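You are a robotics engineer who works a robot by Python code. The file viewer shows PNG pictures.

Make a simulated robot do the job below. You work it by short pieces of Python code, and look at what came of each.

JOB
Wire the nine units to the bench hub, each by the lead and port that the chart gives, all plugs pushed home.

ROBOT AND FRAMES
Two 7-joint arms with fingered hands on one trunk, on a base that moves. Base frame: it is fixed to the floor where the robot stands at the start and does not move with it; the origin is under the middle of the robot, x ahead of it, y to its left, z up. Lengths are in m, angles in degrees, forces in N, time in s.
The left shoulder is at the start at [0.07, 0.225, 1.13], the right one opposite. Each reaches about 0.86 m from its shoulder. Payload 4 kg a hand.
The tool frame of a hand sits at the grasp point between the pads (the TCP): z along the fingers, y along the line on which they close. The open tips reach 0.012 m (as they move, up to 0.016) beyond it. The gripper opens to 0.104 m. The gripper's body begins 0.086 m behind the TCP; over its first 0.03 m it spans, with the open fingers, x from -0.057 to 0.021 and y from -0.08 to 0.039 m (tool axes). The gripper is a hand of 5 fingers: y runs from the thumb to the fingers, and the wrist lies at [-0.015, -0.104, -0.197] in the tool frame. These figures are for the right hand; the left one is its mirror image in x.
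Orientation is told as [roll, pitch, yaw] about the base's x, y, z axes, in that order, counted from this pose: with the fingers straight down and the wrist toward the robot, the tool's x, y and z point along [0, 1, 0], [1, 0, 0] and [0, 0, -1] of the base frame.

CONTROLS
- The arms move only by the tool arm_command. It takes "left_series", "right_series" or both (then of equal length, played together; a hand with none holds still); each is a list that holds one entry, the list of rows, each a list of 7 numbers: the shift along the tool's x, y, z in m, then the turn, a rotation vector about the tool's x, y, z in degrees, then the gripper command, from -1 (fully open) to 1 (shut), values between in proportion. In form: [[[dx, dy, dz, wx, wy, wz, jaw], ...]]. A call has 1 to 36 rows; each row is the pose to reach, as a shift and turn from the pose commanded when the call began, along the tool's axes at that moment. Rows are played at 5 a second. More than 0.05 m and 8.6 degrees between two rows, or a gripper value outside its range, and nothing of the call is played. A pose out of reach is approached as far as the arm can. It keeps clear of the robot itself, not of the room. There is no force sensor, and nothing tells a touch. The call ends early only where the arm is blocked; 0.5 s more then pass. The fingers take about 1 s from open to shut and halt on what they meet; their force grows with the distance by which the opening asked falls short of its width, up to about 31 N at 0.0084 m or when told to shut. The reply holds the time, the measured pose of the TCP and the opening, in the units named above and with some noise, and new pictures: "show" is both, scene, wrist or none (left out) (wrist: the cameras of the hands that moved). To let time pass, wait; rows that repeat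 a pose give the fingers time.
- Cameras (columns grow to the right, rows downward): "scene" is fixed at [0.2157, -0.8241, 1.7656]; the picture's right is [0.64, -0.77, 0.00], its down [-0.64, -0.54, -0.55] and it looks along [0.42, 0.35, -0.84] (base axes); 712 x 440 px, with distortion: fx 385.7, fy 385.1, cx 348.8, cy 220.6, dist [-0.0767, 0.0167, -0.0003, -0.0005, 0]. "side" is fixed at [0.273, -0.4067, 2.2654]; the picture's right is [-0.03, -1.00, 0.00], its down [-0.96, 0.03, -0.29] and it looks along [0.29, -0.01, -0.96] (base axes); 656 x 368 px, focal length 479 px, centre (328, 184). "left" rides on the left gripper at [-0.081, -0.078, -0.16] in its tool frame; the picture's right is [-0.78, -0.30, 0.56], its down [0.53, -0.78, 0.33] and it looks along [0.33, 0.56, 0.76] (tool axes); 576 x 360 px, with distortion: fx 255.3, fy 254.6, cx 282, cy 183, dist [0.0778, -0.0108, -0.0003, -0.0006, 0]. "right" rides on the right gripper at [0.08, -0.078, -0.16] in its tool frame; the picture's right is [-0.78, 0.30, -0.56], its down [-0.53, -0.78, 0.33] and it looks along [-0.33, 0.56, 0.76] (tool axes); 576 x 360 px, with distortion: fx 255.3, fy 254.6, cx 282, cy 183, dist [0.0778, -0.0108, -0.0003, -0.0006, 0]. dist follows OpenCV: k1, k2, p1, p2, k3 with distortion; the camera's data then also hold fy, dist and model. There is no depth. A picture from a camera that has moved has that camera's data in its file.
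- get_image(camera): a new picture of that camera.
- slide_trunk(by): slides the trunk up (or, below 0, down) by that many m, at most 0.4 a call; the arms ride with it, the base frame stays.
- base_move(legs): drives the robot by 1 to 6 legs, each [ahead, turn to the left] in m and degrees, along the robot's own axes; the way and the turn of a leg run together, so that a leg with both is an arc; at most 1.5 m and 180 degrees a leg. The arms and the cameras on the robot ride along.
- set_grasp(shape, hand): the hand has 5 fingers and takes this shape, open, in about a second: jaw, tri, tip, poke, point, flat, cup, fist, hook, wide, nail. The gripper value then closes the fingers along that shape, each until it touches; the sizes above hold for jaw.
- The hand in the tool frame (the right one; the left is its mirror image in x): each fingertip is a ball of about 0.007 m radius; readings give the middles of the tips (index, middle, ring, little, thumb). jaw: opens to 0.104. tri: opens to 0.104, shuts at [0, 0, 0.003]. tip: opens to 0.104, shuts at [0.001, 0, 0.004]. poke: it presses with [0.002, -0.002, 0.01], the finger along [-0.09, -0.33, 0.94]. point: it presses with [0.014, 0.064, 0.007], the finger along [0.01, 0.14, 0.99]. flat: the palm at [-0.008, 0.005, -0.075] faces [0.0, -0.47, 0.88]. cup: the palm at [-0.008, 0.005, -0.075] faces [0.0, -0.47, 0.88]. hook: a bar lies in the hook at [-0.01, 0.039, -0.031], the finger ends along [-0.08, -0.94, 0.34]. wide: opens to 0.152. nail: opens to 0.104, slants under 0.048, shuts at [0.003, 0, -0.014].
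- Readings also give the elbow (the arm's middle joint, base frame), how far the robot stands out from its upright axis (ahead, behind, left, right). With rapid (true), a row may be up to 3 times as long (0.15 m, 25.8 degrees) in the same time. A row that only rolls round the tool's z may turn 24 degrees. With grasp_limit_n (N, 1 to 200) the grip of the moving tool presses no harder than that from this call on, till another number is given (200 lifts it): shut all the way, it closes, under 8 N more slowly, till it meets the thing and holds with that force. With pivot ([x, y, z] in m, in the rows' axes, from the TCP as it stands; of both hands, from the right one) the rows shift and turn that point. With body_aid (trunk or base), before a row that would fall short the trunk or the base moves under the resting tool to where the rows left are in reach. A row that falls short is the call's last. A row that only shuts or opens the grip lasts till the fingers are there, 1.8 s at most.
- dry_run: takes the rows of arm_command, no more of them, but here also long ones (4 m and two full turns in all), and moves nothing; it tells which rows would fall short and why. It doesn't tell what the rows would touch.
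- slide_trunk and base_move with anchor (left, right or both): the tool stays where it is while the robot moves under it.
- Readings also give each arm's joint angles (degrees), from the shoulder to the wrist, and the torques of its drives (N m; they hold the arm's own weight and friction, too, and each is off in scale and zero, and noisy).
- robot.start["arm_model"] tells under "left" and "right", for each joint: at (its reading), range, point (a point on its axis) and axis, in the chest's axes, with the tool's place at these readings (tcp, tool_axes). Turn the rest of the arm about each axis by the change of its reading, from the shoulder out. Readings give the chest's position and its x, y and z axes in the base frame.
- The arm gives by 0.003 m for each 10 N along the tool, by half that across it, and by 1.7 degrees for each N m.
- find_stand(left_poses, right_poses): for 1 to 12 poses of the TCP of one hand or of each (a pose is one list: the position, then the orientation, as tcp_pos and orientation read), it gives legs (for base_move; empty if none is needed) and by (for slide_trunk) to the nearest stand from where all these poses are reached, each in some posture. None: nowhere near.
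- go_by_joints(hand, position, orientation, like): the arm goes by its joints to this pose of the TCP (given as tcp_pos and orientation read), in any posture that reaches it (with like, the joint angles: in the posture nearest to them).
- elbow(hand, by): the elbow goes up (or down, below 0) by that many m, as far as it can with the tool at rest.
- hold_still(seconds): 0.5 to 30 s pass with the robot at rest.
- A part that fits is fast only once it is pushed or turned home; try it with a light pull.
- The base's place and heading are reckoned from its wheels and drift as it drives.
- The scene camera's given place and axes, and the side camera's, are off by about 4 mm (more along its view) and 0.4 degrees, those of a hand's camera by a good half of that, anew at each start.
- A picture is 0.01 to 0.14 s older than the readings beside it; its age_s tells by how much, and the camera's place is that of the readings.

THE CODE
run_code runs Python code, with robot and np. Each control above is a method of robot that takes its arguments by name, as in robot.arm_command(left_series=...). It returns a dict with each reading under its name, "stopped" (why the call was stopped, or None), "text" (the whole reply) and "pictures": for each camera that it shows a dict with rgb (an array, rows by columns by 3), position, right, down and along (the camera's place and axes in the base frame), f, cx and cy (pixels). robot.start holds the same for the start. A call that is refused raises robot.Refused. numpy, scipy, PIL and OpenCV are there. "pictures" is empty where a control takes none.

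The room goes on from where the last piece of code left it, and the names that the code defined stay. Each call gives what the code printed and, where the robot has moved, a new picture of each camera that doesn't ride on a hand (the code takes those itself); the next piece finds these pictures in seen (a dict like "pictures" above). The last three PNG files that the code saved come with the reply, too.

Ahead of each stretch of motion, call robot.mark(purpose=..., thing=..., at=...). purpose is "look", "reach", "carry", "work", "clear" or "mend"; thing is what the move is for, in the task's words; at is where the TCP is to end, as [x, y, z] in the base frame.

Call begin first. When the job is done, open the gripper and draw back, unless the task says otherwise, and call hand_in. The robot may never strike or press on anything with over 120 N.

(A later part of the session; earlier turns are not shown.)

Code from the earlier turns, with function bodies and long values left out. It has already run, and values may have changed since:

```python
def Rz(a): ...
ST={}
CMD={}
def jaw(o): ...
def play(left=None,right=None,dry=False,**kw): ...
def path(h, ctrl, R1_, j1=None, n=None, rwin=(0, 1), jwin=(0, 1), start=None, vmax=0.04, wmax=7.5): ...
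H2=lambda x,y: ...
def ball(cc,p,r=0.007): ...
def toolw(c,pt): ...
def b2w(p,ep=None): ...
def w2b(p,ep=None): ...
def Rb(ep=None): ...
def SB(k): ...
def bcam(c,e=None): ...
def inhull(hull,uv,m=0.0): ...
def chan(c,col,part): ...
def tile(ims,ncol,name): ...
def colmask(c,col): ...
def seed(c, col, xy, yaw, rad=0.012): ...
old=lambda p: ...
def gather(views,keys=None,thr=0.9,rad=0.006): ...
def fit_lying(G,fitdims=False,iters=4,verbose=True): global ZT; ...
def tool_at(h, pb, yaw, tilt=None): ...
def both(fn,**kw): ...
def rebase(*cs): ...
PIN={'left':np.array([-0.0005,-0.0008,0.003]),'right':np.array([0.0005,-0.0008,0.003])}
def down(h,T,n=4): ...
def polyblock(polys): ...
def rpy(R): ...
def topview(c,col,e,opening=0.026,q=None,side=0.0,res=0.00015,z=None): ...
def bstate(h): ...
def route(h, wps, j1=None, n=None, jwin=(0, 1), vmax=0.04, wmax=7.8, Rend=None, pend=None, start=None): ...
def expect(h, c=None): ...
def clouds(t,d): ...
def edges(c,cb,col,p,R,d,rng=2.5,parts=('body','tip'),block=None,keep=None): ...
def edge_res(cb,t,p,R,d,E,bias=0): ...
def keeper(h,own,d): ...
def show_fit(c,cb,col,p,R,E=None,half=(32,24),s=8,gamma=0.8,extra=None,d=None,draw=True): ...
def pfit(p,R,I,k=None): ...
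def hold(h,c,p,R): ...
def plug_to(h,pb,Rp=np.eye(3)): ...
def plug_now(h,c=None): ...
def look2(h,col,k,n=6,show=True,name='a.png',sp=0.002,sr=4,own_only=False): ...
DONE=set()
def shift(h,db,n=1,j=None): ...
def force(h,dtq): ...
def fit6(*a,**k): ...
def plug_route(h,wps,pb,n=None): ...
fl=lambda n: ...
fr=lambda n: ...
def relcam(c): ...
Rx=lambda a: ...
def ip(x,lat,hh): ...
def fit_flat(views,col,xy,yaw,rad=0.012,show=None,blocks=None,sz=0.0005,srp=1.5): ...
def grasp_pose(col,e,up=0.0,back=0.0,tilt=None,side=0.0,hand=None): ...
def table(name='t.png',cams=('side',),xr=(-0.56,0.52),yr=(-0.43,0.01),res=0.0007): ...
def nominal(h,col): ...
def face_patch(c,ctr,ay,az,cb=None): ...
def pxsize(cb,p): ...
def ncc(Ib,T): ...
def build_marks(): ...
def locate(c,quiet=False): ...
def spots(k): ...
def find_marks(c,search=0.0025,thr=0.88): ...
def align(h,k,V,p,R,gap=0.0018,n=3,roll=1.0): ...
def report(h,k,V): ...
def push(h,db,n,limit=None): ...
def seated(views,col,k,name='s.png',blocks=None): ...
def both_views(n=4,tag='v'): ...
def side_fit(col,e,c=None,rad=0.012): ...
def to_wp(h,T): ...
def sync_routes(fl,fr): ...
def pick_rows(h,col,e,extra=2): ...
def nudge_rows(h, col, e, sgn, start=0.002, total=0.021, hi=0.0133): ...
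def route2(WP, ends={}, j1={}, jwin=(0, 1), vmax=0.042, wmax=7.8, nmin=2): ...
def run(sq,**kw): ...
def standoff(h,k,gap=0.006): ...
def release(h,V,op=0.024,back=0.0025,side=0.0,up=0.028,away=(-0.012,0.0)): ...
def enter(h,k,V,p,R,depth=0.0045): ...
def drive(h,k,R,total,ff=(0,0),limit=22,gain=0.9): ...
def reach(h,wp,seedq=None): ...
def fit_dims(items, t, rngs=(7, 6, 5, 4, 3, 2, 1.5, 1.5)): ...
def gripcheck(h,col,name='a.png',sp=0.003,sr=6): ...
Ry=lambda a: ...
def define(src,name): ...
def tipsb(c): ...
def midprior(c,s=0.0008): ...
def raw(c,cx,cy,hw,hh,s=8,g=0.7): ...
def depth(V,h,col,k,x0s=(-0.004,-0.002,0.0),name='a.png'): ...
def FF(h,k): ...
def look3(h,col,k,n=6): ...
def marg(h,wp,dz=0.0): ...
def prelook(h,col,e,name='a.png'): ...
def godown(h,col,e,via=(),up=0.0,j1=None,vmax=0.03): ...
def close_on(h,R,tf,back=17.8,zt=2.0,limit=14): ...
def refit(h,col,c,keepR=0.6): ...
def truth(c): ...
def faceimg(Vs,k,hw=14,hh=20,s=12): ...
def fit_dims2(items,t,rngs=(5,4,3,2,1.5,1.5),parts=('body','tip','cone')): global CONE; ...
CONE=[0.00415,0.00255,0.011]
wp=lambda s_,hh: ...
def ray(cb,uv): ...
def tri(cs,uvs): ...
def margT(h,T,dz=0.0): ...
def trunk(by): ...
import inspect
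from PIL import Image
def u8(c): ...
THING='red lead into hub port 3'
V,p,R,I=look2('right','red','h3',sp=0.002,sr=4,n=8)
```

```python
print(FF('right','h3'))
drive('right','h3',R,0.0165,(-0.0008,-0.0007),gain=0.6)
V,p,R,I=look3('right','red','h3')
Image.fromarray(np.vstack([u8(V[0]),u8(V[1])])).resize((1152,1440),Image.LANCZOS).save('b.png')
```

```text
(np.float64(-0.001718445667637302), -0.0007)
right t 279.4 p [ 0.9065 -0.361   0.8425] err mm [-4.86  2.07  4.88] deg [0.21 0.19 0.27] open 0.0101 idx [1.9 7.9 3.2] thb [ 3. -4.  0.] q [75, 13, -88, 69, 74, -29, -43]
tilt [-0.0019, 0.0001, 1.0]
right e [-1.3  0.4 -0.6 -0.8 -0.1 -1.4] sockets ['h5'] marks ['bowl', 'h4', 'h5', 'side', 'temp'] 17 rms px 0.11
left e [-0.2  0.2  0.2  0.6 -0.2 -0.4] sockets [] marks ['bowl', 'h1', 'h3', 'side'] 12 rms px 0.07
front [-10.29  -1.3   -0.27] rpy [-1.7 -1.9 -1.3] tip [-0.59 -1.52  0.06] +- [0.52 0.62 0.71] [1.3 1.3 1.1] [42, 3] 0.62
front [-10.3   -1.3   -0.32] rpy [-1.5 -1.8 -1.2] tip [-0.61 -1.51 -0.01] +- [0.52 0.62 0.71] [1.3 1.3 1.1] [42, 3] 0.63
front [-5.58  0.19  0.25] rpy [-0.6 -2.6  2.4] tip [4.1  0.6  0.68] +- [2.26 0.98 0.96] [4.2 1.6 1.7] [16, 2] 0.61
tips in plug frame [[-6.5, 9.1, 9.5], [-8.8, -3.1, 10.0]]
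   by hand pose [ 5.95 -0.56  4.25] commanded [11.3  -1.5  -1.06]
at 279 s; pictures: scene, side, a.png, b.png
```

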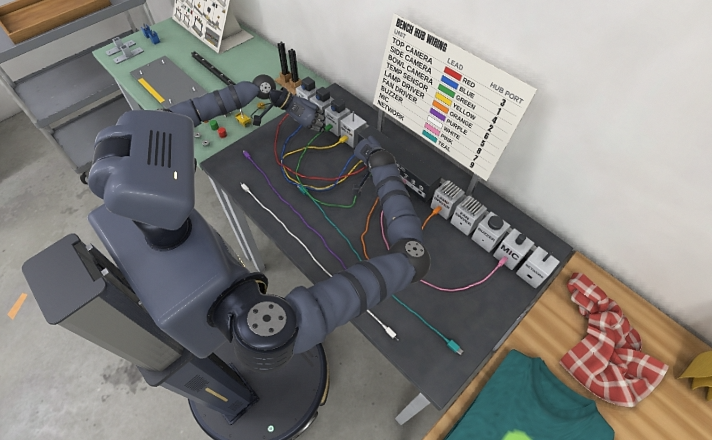

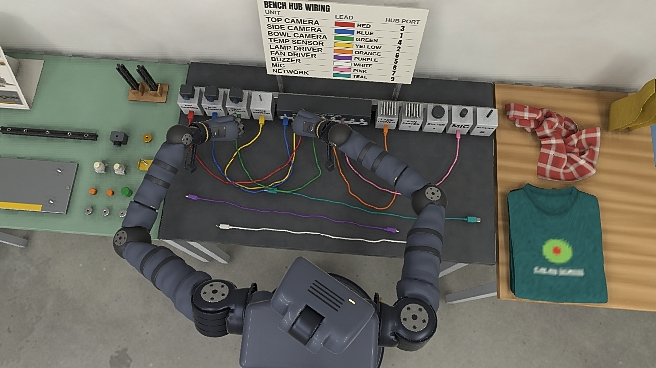

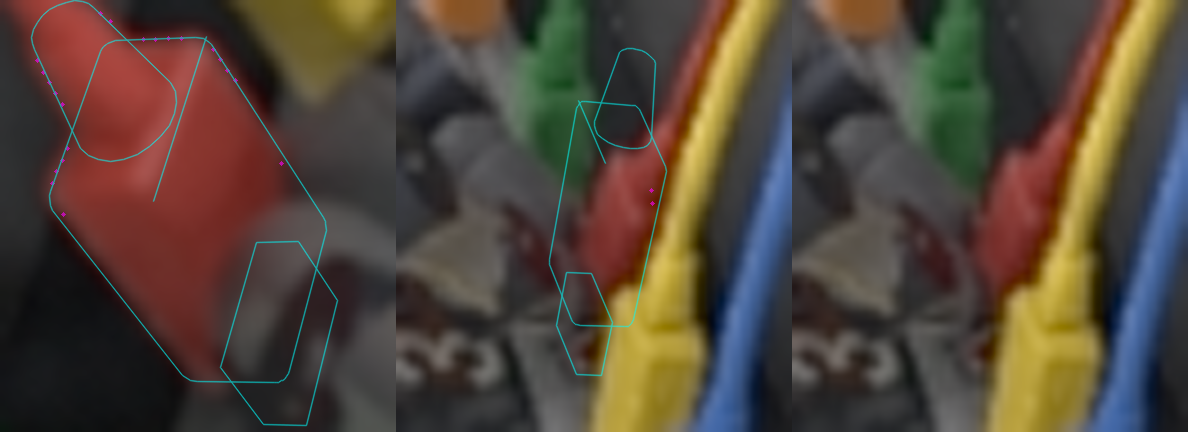

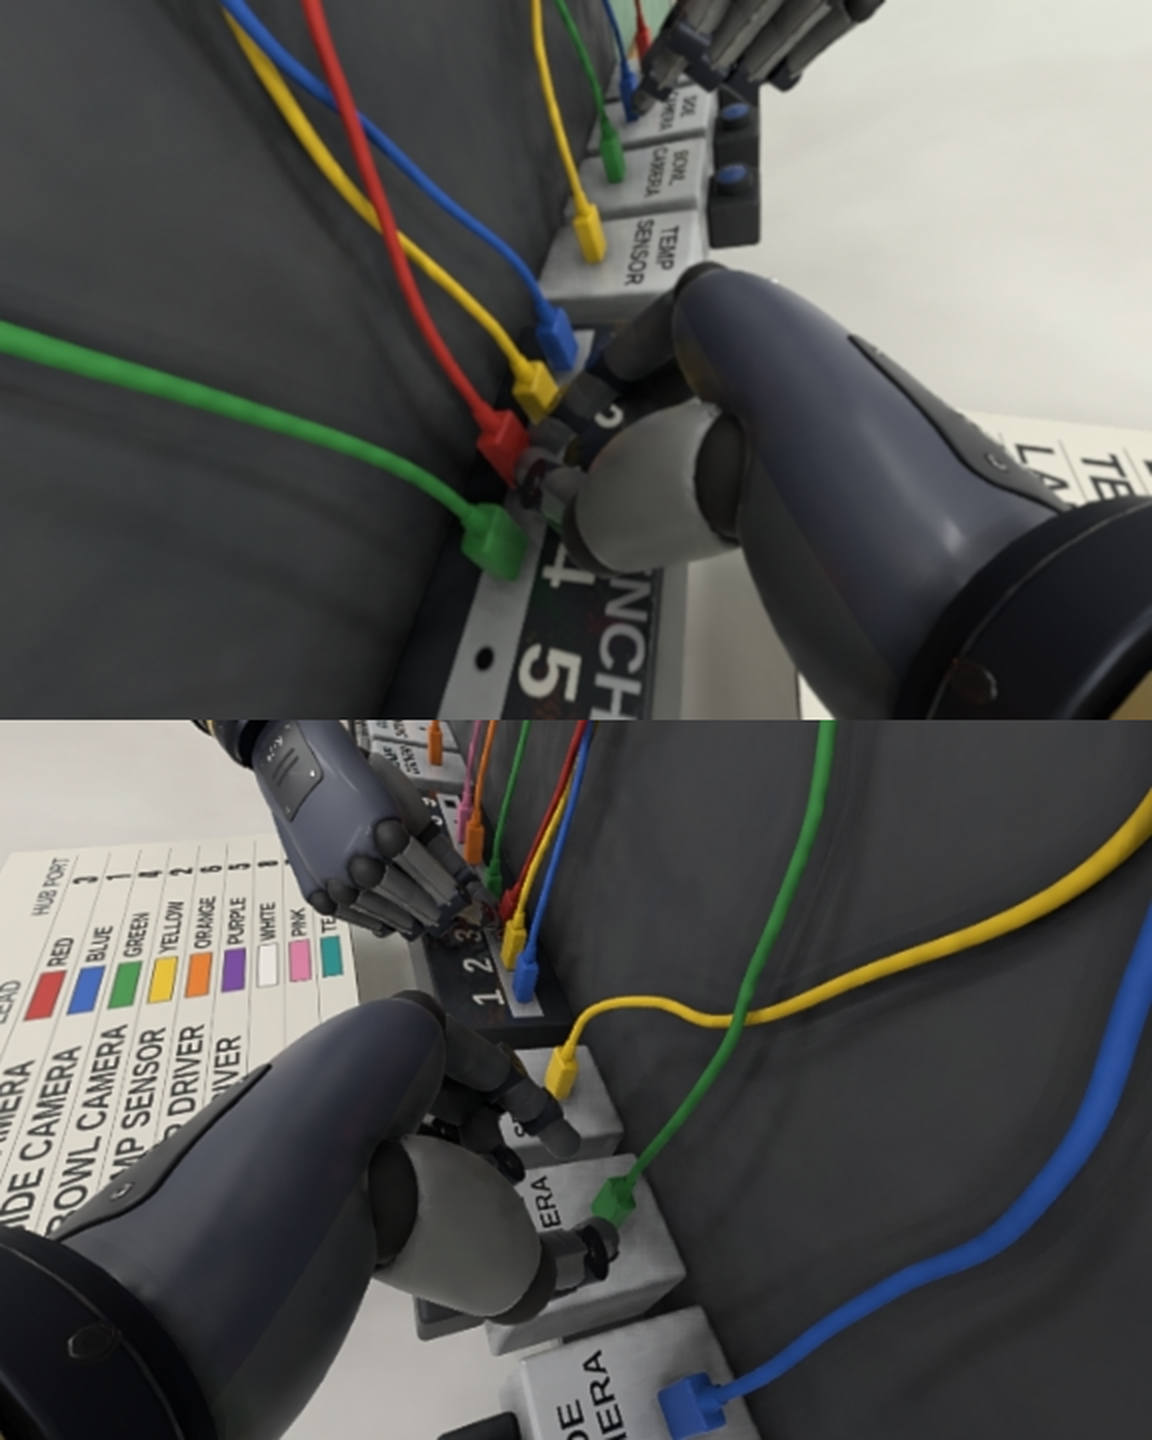

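```python
for x0 in (-0.0007,-0.003,-0.006):
    p,R,I=fit6(V,'red',SB('h3')+[x0,0,0],np.eye(3),h='right',sp=[0.003,0.0005,0.0005],sr=[2,3,3]); pfit(p,R,I,'h3')
    if x0==-0.0007:
        kw=dict(half=(22,24),s=9,gamma=0.7)
        tile([show_fit(c,I['cbs'][i],'red',p,R,I['E'][i],**kw) for i,c in enumerate(V)]+[show_fit(V[-1],I['cbs'][-1],'red',p,R,draw=False,**kw)],3,'a.png')
print(np.round((tipsb(V[0])-SB('h3'))*1000,1))
```

```text
front [-3.22  0.64  0.83] rpy [-0.5 -4.1  3. ] tip [6.45 1.15 1.52] +- [1.09 1.18 1.18] [1.9 2.2 2.3] [11, 3] 0.54
front [-9.85 -1.44  0.18] rpy [-1.3 -3.6 -2.5] tip [-0.18 -1.85  0.8 ] +- [0.52 0.69 0.86] [1.2 1.6 1.3] [41, 2] 0.64
front [-10.    -1.47   0.09] rpy [-1.4 -3.2 -2.2] tip [-0.32 -1.85  0.64] +- [0.52 0.69 0.86] [1.2 1.6 1.3] [42, 2] 0.6
[[-16.9   8.2   8.7]
 [-19.5  -3.9   9.5]]
at 279 s; pictures: a.png
```

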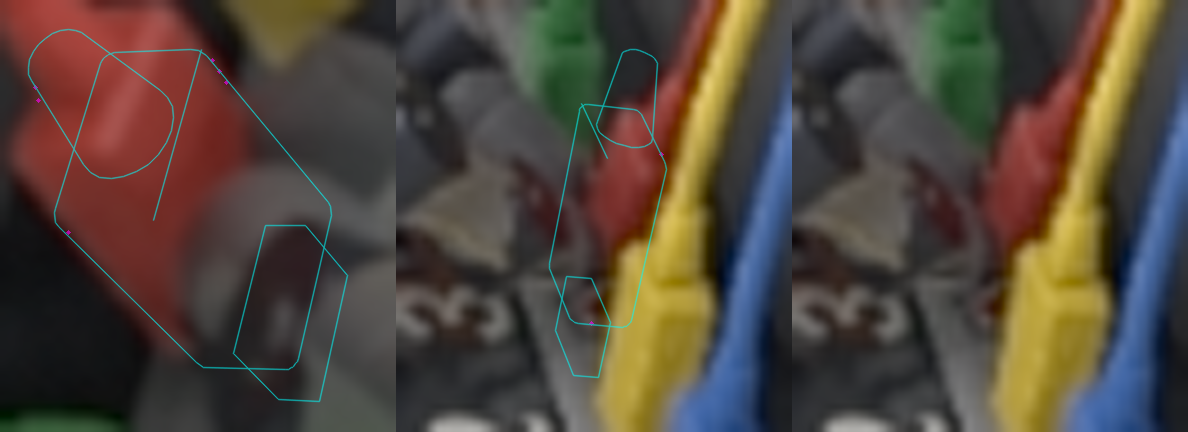

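```python
res=[]
for x0 in (-0.001,-0.004,-0.007):
  for pt in (-14,-8):
    R0_=Ry(pt); p0=SB('h3')+np.array([x0+0.0097,0,0])-R0_[:,0]*0.0097
    p,R,I=fit6(V,'red',p0,R0_,h='right',sp=[0.004,0.001,0.0015],sr=[4,8,4]); print(x0,pt,end=' '); pfit(p,R,I,'h3'); res.append((sum(len(e) for e in I['E']) if 0 else 0,p,R,I))
_,p,R,I=res[2]
kw=dict(half=(26,30),s=8,gamma=0.7)
tile([show_fit(c,I['cbs'][i],'red',p,R,I['E'][i],**kw) for i,c in enumerate(V)]+[show_fit(V[-1],I['cbs'][-1],'red',p,R,draw=False,**kw)],3,'a.png')
```

```text
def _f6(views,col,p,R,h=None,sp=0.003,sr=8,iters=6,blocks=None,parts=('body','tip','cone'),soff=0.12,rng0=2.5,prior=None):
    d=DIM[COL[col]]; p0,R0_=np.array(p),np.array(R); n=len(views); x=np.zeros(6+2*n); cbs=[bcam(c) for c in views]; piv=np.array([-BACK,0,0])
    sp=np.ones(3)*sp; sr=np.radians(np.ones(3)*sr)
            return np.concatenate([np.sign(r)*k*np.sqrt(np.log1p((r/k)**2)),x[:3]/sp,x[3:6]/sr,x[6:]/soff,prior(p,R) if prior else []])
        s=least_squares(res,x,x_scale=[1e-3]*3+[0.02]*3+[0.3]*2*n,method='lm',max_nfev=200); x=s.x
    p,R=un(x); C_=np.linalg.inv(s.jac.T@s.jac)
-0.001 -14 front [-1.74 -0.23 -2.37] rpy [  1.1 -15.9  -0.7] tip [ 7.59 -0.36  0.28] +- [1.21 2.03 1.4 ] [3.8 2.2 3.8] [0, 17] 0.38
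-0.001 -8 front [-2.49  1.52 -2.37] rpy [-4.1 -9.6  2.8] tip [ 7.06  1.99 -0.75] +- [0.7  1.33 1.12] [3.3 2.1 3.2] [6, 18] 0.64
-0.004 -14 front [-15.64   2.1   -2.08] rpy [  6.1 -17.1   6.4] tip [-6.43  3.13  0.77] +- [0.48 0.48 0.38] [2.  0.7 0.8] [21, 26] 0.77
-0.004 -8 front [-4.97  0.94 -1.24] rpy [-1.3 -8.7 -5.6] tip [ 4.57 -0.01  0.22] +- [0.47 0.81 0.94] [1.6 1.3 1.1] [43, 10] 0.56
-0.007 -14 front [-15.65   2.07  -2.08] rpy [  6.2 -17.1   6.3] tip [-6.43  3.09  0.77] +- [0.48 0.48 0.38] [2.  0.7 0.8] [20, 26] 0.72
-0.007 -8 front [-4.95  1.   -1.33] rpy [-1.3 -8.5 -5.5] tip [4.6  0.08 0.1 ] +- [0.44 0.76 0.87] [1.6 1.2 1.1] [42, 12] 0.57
at 279 s; pictures: a.png
```

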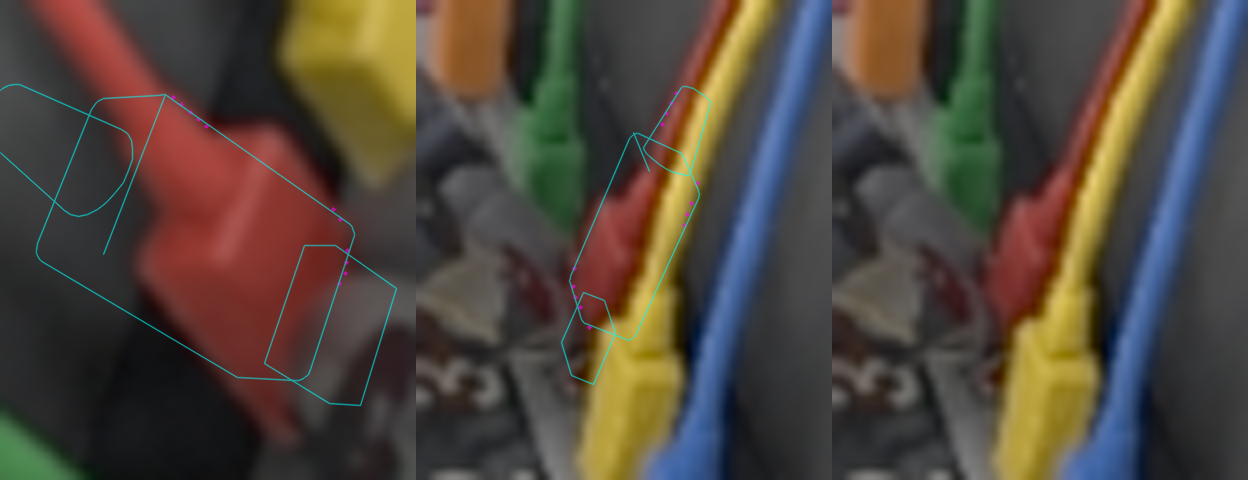

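```python
_,p,R,I=res[3]
tile([show_fit(c,I['cbs'][i],'red',p,R,I['E'][i],**kw) for i,c in enumerate(V)]+[show_fit(V[-1],I['cbs'][-1],'red',p,R,draw=False,**kw)],3,'c.png')
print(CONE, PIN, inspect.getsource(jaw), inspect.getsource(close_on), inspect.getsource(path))
tp,tR=truth(V[0]); R_=CMD['right'][1]; j=CMD['right'][2]; B=lambda *d: tp+Rb()@np.array(d)
print(np.round(w2b(tp+tR@PIN['right'])-SB('h3'),4))
rows=[(B(0.002,0,0.0005),R_,j),(B(0.0005,0,0.005),R_,j),(B(-0.002,0,0.009),R_,jaw(0.006)),(B(-0.011,0,0.010),R_,jaw(0.012)),(B(-0.018,0,0.008),R_,jaw(0.016))]
robot.mark(purpose='mend',thing=THING,at=rows[-1][0].tolist())
play(right=rows,grasp_limit_n=14)
Lv,Rv=both_views(6)
res=[]
for x0,pt in ((-0.005,-8),(-0.003,-3)):
    R0_=Ry(pt); p0=SB('h3')+np.array([x0+0.0097,0,0])-R0_[:,0]*0.0097
    p,R,I=fit6([Rv,Lv],'red',p0,R0_,sp=[0.004,0.001,0.0015],sr=[4,8,4]); print(x0,pt,end=' '); pfit(p,R,I,'h3'); res.append((p,R,I))
p,R,I=res[0]
tile([show_fit(c,I['cbs'][i],'red',p,R,I['E'][i],**kw) for i,c in enumerate([Rv,Lv])]+[show_fit(Lv,I['cbs'][-1],'red',p,R,draw=False,**kw)],3,'a.png')
Image.fromarray(np.vstack([u8(Rv),u8(Lv)])).resize((1152,1440),Image.LANCZOS).save('b.png')
```

```text
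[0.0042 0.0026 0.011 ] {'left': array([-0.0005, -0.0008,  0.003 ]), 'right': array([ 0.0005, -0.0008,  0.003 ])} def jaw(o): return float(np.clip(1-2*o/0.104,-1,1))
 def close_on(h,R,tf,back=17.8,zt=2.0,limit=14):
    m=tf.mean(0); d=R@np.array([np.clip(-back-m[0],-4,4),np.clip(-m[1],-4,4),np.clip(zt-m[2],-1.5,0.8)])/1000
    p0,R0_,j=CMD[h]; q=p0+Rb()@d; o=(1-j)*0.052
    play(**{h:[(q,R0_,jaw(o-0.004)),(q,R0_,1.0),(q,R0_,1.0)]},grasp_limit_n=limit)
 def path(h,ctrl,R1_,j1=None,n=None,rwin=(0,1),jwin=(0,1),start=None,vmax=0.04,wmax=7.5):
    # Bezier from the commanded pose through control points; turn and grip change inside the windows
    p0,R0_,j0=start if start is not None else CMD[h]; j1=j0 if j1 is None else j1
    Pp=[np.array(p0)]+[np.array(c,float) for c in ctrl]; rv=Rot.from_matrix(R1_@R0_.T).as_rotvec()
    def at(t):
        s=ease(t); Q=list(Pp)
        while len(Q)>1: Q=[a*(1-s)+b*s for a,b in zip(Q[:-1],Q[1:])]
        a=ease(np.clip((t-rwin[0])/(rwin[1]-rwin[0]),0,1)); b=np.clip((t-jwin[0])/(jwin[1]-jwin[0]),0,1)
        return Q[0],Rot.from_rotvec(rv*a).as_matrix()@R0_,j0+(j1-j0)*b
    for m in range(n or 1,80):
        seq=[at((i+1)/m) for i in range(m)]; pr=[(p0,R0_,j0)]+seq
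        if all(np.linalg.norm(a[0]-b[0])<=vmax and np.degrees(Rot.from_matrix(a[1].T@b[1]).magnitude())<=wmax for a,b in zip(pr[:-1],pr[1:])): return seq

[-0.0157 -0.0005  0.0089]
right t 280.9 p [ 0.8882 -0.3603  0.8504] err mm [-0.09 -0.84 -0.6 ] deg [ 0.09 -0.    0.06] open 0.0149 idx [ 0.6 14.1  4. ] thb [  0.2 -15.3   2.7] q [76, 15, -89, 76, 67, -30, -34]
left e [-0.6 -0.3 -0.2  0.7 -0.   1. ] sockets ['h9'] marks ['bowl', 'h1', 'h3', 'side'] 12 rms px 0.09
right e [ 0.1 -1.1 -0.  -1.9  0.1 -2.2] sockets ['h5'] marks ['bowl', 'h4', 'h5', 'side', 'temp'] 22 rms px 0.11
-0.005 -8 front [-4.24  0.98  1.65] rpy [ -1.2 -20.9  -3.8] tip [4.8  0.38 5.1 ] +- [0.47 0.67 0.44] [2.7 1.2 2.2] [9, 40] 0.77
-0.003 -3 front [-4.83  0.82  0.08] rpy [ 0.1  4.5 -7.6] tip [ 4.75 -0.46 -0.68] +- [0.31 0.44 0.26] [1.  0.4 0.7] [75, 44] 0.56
at 281 s; pictures: scene, side, c.png, a.png, b.png
```

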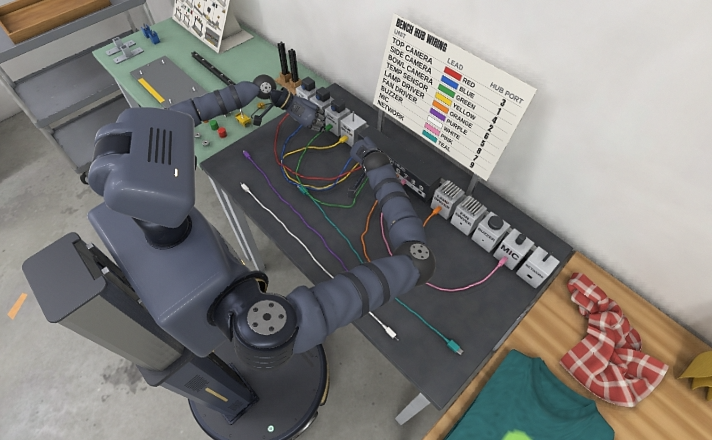

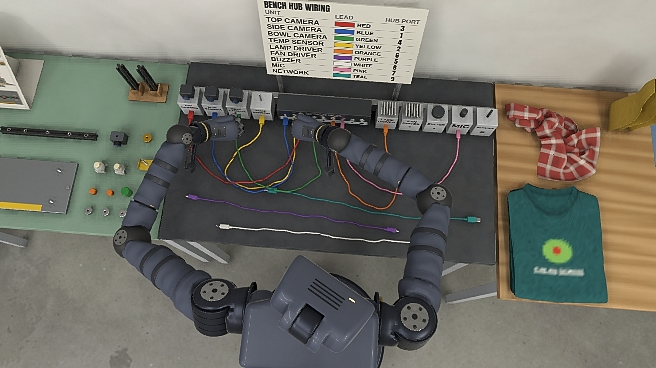

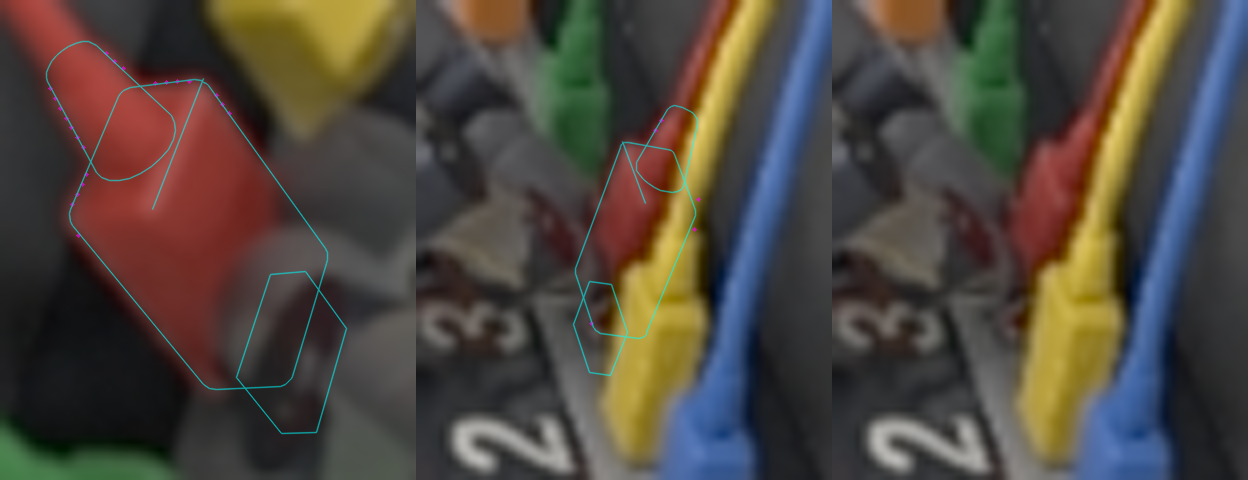

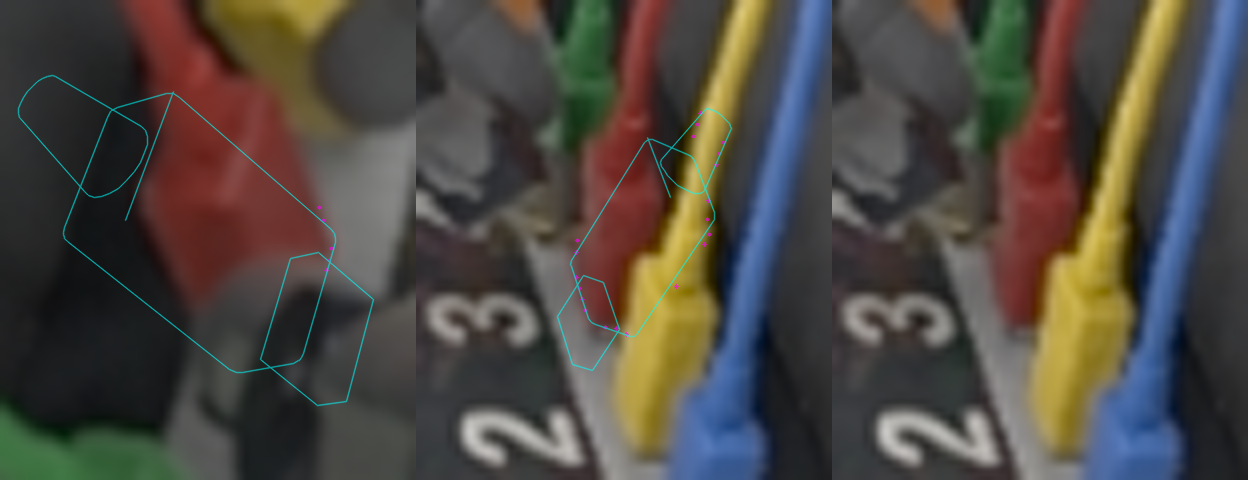

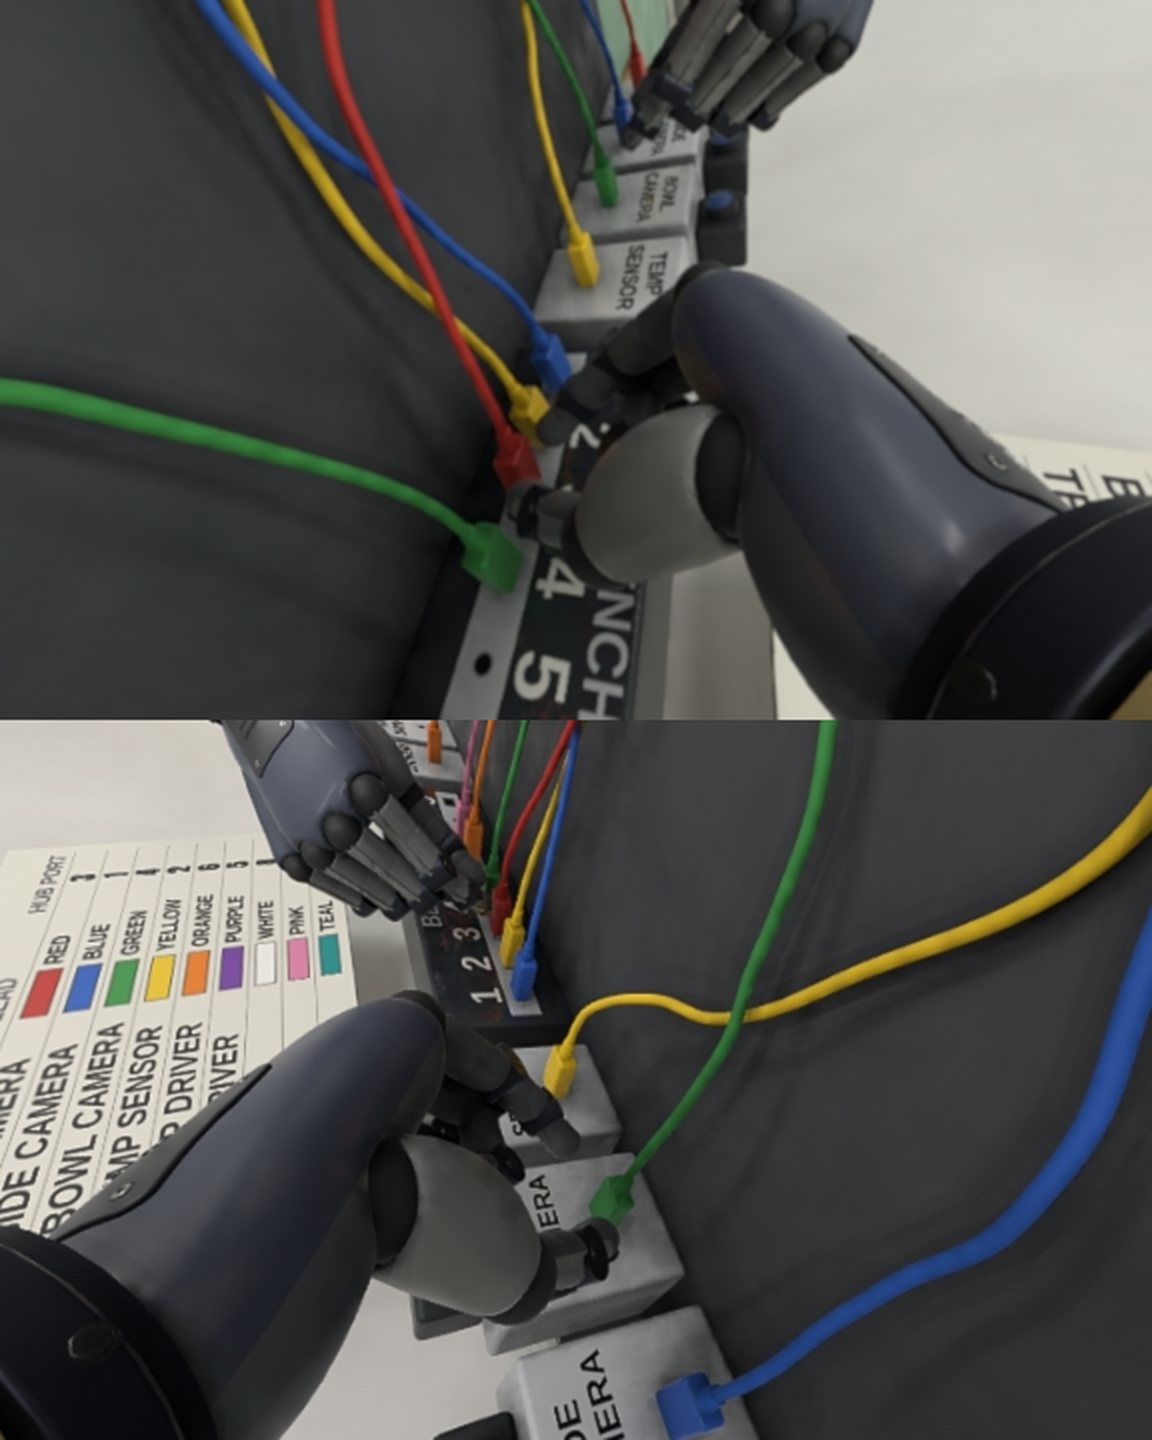

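```python
p,R,I=res[1]
p,R,I=fit6([Rv,Lv],'red',p,R,sp=[0.002,0.001,0.001],sr=[4,4,4]); pfit(p,R,I,'h3')
tile([show_fit(c,I['cbs'][i],'red',p,R,I['E'][i],**kw) for i,c in enumerate([Rv,Lv])]+[show_fit(Lv,I['cbs'][-1],'red',p,R,draw=False,**kw)],3,'c.png')
rebase(Rv)
tg=p+R@np.array([-0.0277-0.0088,0,0])+[0,-0.0008,-0.0003]; print('target',np.round((tg-SB('h3'))*1000,1))
tp,tR=truth(Rv); now=w2b(tp+tR@PIN['right']); print('now',np.round((now-SB('h3'))*1000,1),np.round((tipsb(Rv)-SB('h3'))*1000,1))
p0,R_,j=CMD['right']; d=tg-now; B=lambda v: p0+Rb()@np.array(v)
rows=[(B([d[0]*0.7,d[1]*0.7,-0.001]),R_,jaw(0.013)),(B([d[0],d[1],d[2]*0.3]),R_,jaw(0.013)),(B([d[0],d[1],d[2]*0.7]),R_,jaw(0.013)),(B(d),R_,jaw(0.013))]
robot.mark(purpose='mend',thing=THING,at=rows[-1][0].tolist())
play(right=rows)
Lv,Rv=both_views(6)
p,R,I=fit6([Rv,Lv],'red',p,R,sp=[0.002,0.001,0.001],sr=[4,4,4]); pfit(p,R,I,'h3')
print('tips in plug frame',np.round((tipsb(Rv)-p)@R*1000,1))
tile([show_fit(c,I['cbs'][i],'red',p,R,I['E'][i],**kw) for i,c in enumerate([Rv,Lv])]+[show_fit(Lv,I['cbs'][-1],'red',p,R,draw=False,**kw)],3,'a.png')
```

```text
front [-4.87  0.82  0.09] rpy [ 0.1  4.5 -7.9] tip [ 4.71 -0.5  -0.66] +- [0.3  0.44 0.26] [1.  0.4 0.7] [74, 43] 0.41
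target [-40.9   5.    2.6]
now [-33.6  -1.2  17.6] [[-33.3  13.8  18.2]
 [-33.4 -15.6  16.7]]
right t 282.0 p [ 0.8827 -0.3532  0.8364] err mm [ 0.88 -0.09 -0.37] deg [-0.04  0.08  0.08] open 0.0122 idx [ 0.8 13.5  3.2] thb [  0.2 -15.3   2.7] q [74, 14, -89, 76, 64, -30, -32]
left e [-0.5 -0.3 -0.4  0.5  0.1  0.8] sockets [] marks ['bowl', 'h1', 'side'] 11 rms px 0.09
right e [-0.4  0.4  0.5 -0.9 -0.4 -0.1] sockets ['h5'] marks ['bowl', 'h4', 'side'] 7 rms px 0.09
front [-4.95  0.27  0.34] rpy [  0.6   1.8 -10. ] tip [ 4.59 -1.41  0.04] +- [0.5  0.89 0.36] [2.1 1.  1.7] [27, 21] 0.24
tips in plug frame [[-38.6  13.    0.8]
 [-33.  -15.2  -0.6]]
at 282 s; pictures: scene, side, c.png, a.png
```

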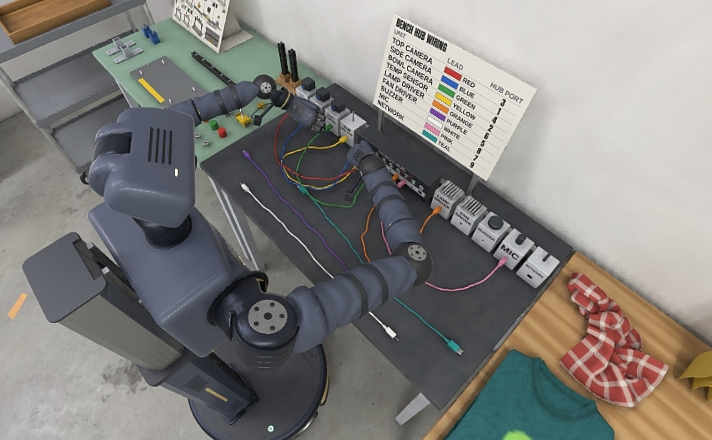

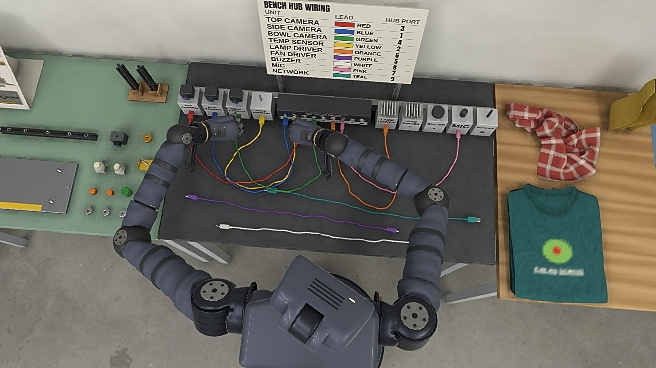

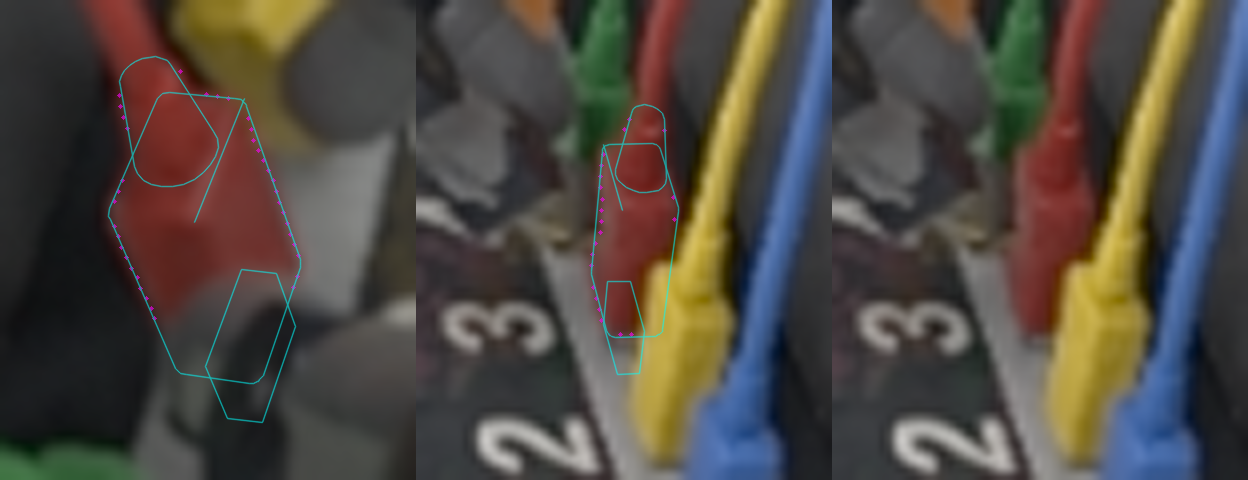

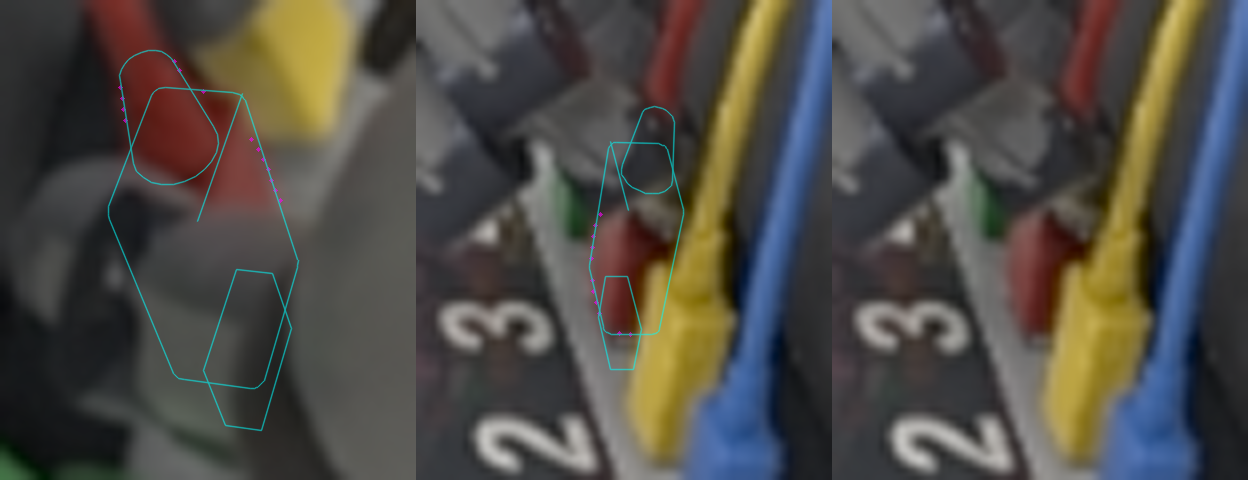

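```python
rebase(Rv)
tp,tR=truth(Rv); now=w2b(tp+tR@PIN['right'])-SB('h3'); print(np.round(now*1000,1))
p0,R_,j=CMD['right']; B=lambda v: p0+Rb()@(np.array(v)-now)
x=now[0]
rows=[(B([x,0.004,0.0015]),R_,jaw(0.008)),(B([x,0.003,0.001]),R_,1.0),(B([x+0.0005,0.0015,0.0003]),R_,1.0),(B([x+0.0012,0.0,-0.0003]),R_,1.0)]
robot.mark(purpose='mend',thing=THING,at=rows[-1][0].tolist())
play(right=rows,grasp_limit_n=14)
Lv,Rv=both_views(6)
p,R,I=fit6([Rv,Lv],'red',SB('h3')+[-0.0048,0,0],Rz(-2),sp=[0.002,0.001,0.001],sr=[3,3,4]); pfit(p,R,I,'h3')
print('tips in plug frame',np.round((tipsb(Rv)-p)@R*1000,1), np.round((tipsb(Rv)-SB('h3'))*1000,1))
tile([show_fit(c,I['cbs'][i],'red',p,R,I['E'][i],**kw) for i,c in enumerate([Rv,Lv])]+[show_fit(Lv,I['cbs'][-1],'red',p,R,draw=False,**kw)],3,'a.png')
```

```text
[-40.3   5.5   1.5]
right t 283.3 p [ 0.8818 -0.3574  0.8358] err mm [-1.21  0.89  1.96] deg [ 0.19 -0.01  0.15] open 0.008 idx [0.9 8.6 2.8] thb [ 1.  -7.7  1.8] q [74, 15, -89, 76, 64, -29, -33]
left e [-0.6 -0.2 -0.3  0.2  0.1  0.2] sockets [] marks ['bowl', 'h1', 'side'] 11 rms px 0.08
right e [-0.5  0.6 -0.3  0.  -0.3 -1.7] sockets ['h5'] marks ['bowl', 'h4', 'side', 'temp'] 22 rms px 0.16
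front [-4.81 -0.74 -0.08] rpy [ 2.1  0.4 -1.4] tip [ 4.88 -0.98 -0.14] +- [0.51 1.57 0.52] [1.7 1.1 3.1] [18, 29] 0.33
tips in plug frame [[-36.3   9.6   1. ]
 [-36.4  -6.7   0.8]] [[-40.9   9.7   1.5]
 [-41.3  -6.6   0.7]]
at 283 s; pictures: scene, side, a.png
```

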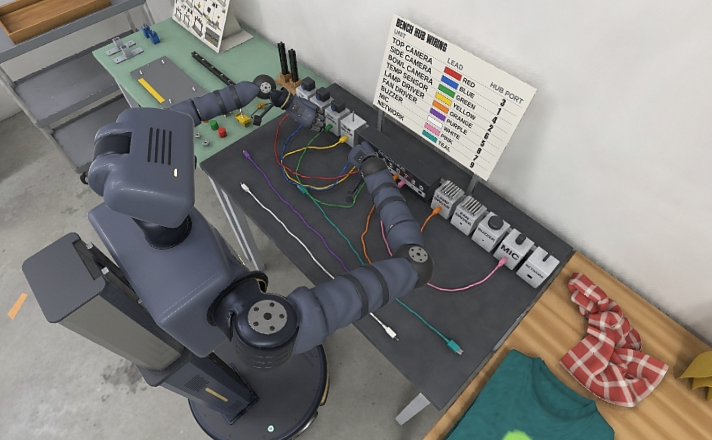

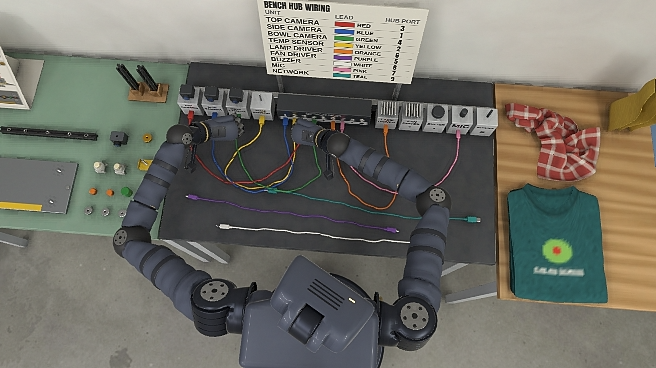

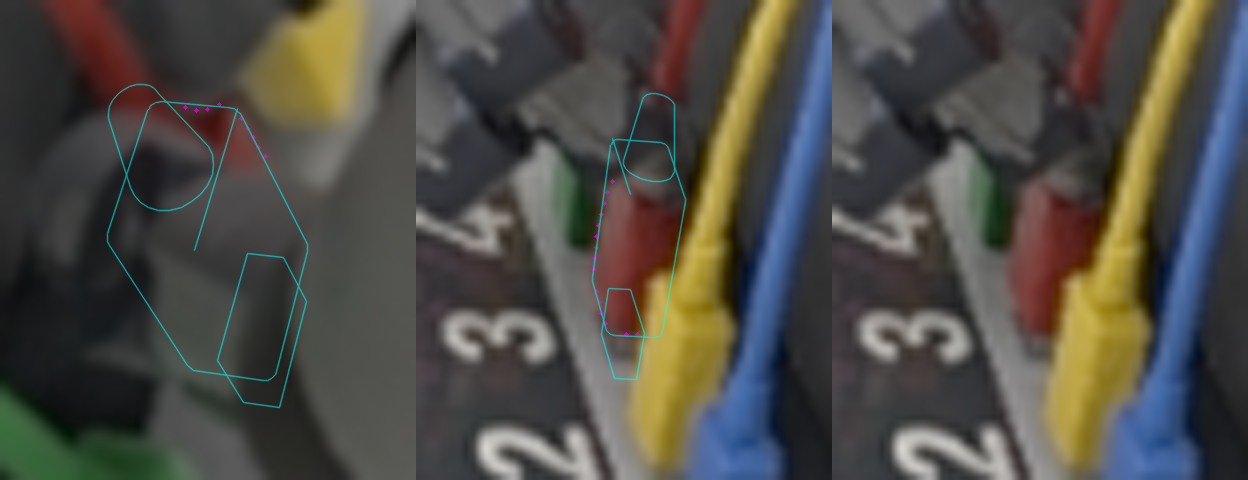

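```python
p0,R_,j=CMD['right']; B=lambda *v: p0+Rb()@np.array(v)
rows=[(B(0.001,-0.0004,-0.0002),R_,j),(B(0.004,-0.0008,-0.0004),R_,j),(B(0.007,-0.0011,-0.0006),R_,j),(B(0.0095,-0.0013,-0.0008),R_,j),(B(0.012,-0.0015,-0.001),R_,j)]
robot.mark(purpose='work',thing=THING,at=rows[-1][0].tolist())
play(right=rows,grasp_limit_n=20); print('tilt',ST['chest axes'][2])
def chk(col,k,x0=-0.001,n=6,order=('right','left')):
    global Lv,Rv
    Lv,Rv=both_views(n); W=[{'right':Rv,'left':Lv}[o] for o in order]
    p,R,I=fit6(W,col,SB(k)+[x0,0,0],np.eye(3),sp=[0.003,0.0005,0.0005],sr=[2,2,3]); pfit(p,R,I,k)
    print('tips',np.round((tipsb(W[0])-SB(k))*1000,1).tolist())
    kw=dict(half=(26,30),s=8,gamma=0.7)
    tile([show_fit(c,I['cbs'][i],col,p,R,I['E'][i],**kw) for i,c in enumerate(W)]+[show_fit(W[-1],I['cbs'][-1],col,p,R,draw=False,**kw)],3,'a.png')
    return W,p,R,I
V,p,R,I=chk('red','h3')
```

```text
right t 284.7 p [ 0.8864 -0.3586  0.8357] err mm [-8.35  2.6   2.86] deg [0.23 0.39 0.28] open 0.0054 idx [1.5 8.2 2.9] thb [ 1.  -7.7  1.8] q [74, 14, -89, 74, 68, -29, -36]
tilt [-0.0022, 0.0003, 1.0]
left e [-0.5 -2.   0.5 -0.1 -0.1 -0.6] sockets [] marks ['bowl', 'side'] 8 rms px 0.04
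right e [-1.   0.6 -0.2 -0.8 -0.4  0.3] sockets ['h5'] marks ['h4', 'temp'] 4 rms px 0.08
front [-0.68  0.01 -0.09] rpy [ 0.7 -0.6 -0.2] tip [ 9.02 -0.02  0.  ] +- [0.64 1.34 0.55] [1.6 1.2 2.6] [8, 29] 0.2
tips [[-35.7, 9.2, 1.5], [-35.7, -6.7, 1.2]]
at 285 s; pictures: scene, side, a.png
```

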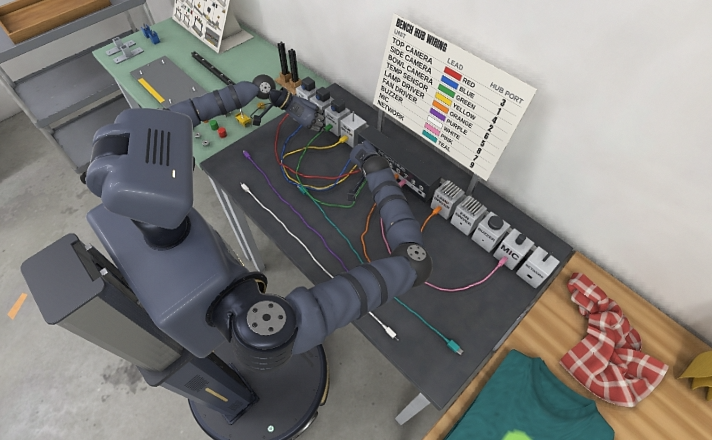

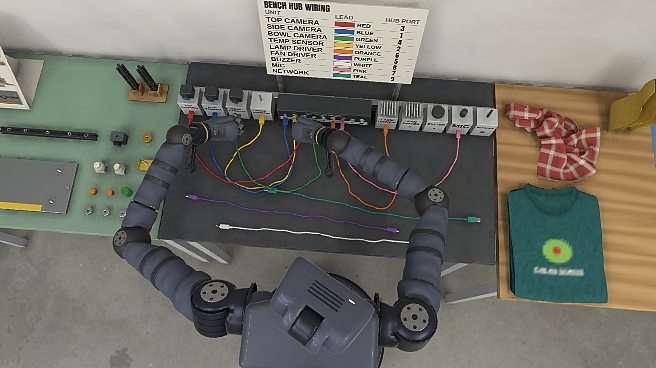

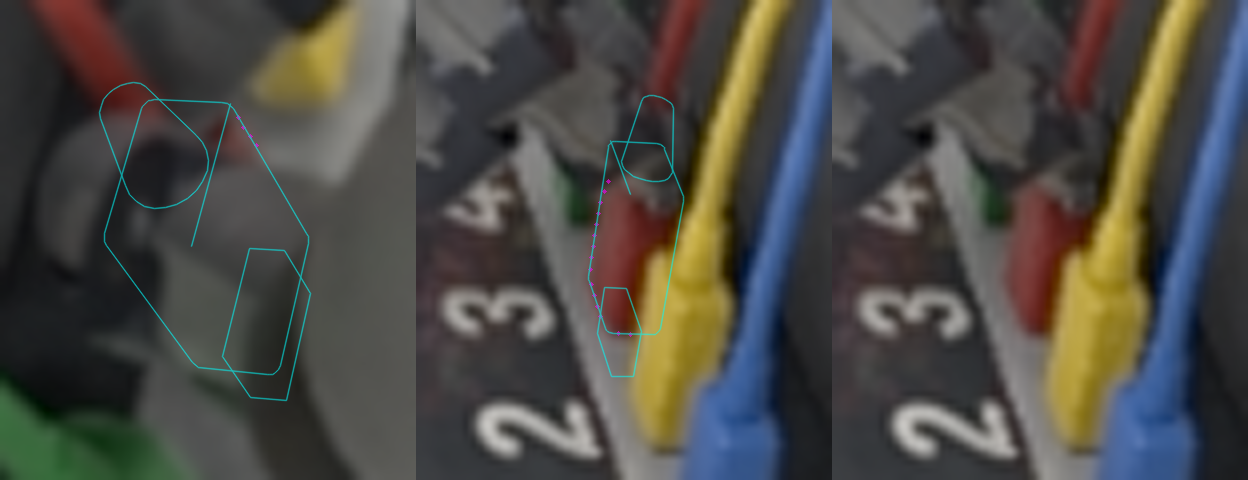

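```python
release('right',V,op=0.013,back=0.003,side=-0.0005,up=0.03,away=(-0.012,0))
DONE.add('h3')
Lv,Rv=both_views(8)
for col,k in (('green','h4'),('yellow','h2'),('blue','h1')):
    p_,R_,I_=fit6([Lv,Rv],col,SB(k)-[0.0007,0,0],np.eye(3),sp=[0.003,0.0005,0.0005],sr=[1.5,2,2]); print(k,end=' '); pfit(p_,R_,I_,k)
seated([Rv,Lv],'red','h3')
Image.fromarray(np.vstack([u8(Rv),u8(Lv)])).resize((1152,1440),Image.LANCZOS).save('b.png')
```

```text
right t 286.0 p [ 0.8836 -0.3581  0.8363] err mm [-0.82  0.4   0.99] deg [0.09 0.   0.05] open 0.0143 idx [ 0.7 14.   3.9] thb [  0.6 -15.6   3. ] q [74, 15, -89, 76, 65, -30, -33]
right t 287.1 p [ 0.8726 -0.3588  0.8667] err mm [ 0.13 -1.48  1.39] deg [-0.03 -0.18  0.13] open 0.0144 idx [ 0.7 14.   3.9] thb [  0.6 -15.6   3. ] q [76, 17, -88, 81, 63, -33, -29]
left e [-0.3 -0.4 -0.5  0.1 -0.3  1.3] sockets ['h9'] marks ['bowl', 'h1', 'h3', 'h4', 'side'] 17 rms px 0.09
right e [-1.  -0.4  1.  -0.6 -0.7 -1.9] sockets ['h5'] marks ['bowl', 'h4', 'h5', 'temp'] 19 rms px 0.08
h4 front [-0.61 -0.   -0.26] rpy [1.  0.4 0.9] tip [ 9.09  0.15 -0.34] +- [0.4  0.26 0.29] [0.9 0.5 0.4] [51, 105] 0.31
h2 front [-1.11 -0.11 -0.27] rpy [-0.7 -1.6  2.8] tip [8.57 0.36 0.  ] +- [0.2  0.22 0.17] [0.6 0.2 0.4] [64, 89] 0.49
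h1 front [-0.62 -0.37 -0.22] rpy [1.2 1.  1. ] tip [ 9.08 -0.21 -0.39] +- [0.22 0.29 0.17] [0.6 0.3 0.5] [74, 82] 0.38
front [-0.65 -0.06  0.01] rpy [-1.  -0.2 -0.2] tip [ 9.05 -0.09  0.04] +- [0.27 0.24 0.24] [1.  0.3 0.4] [73, 49] 0.44
at 287 s; pictures: scene, side, s.png, b.png
```

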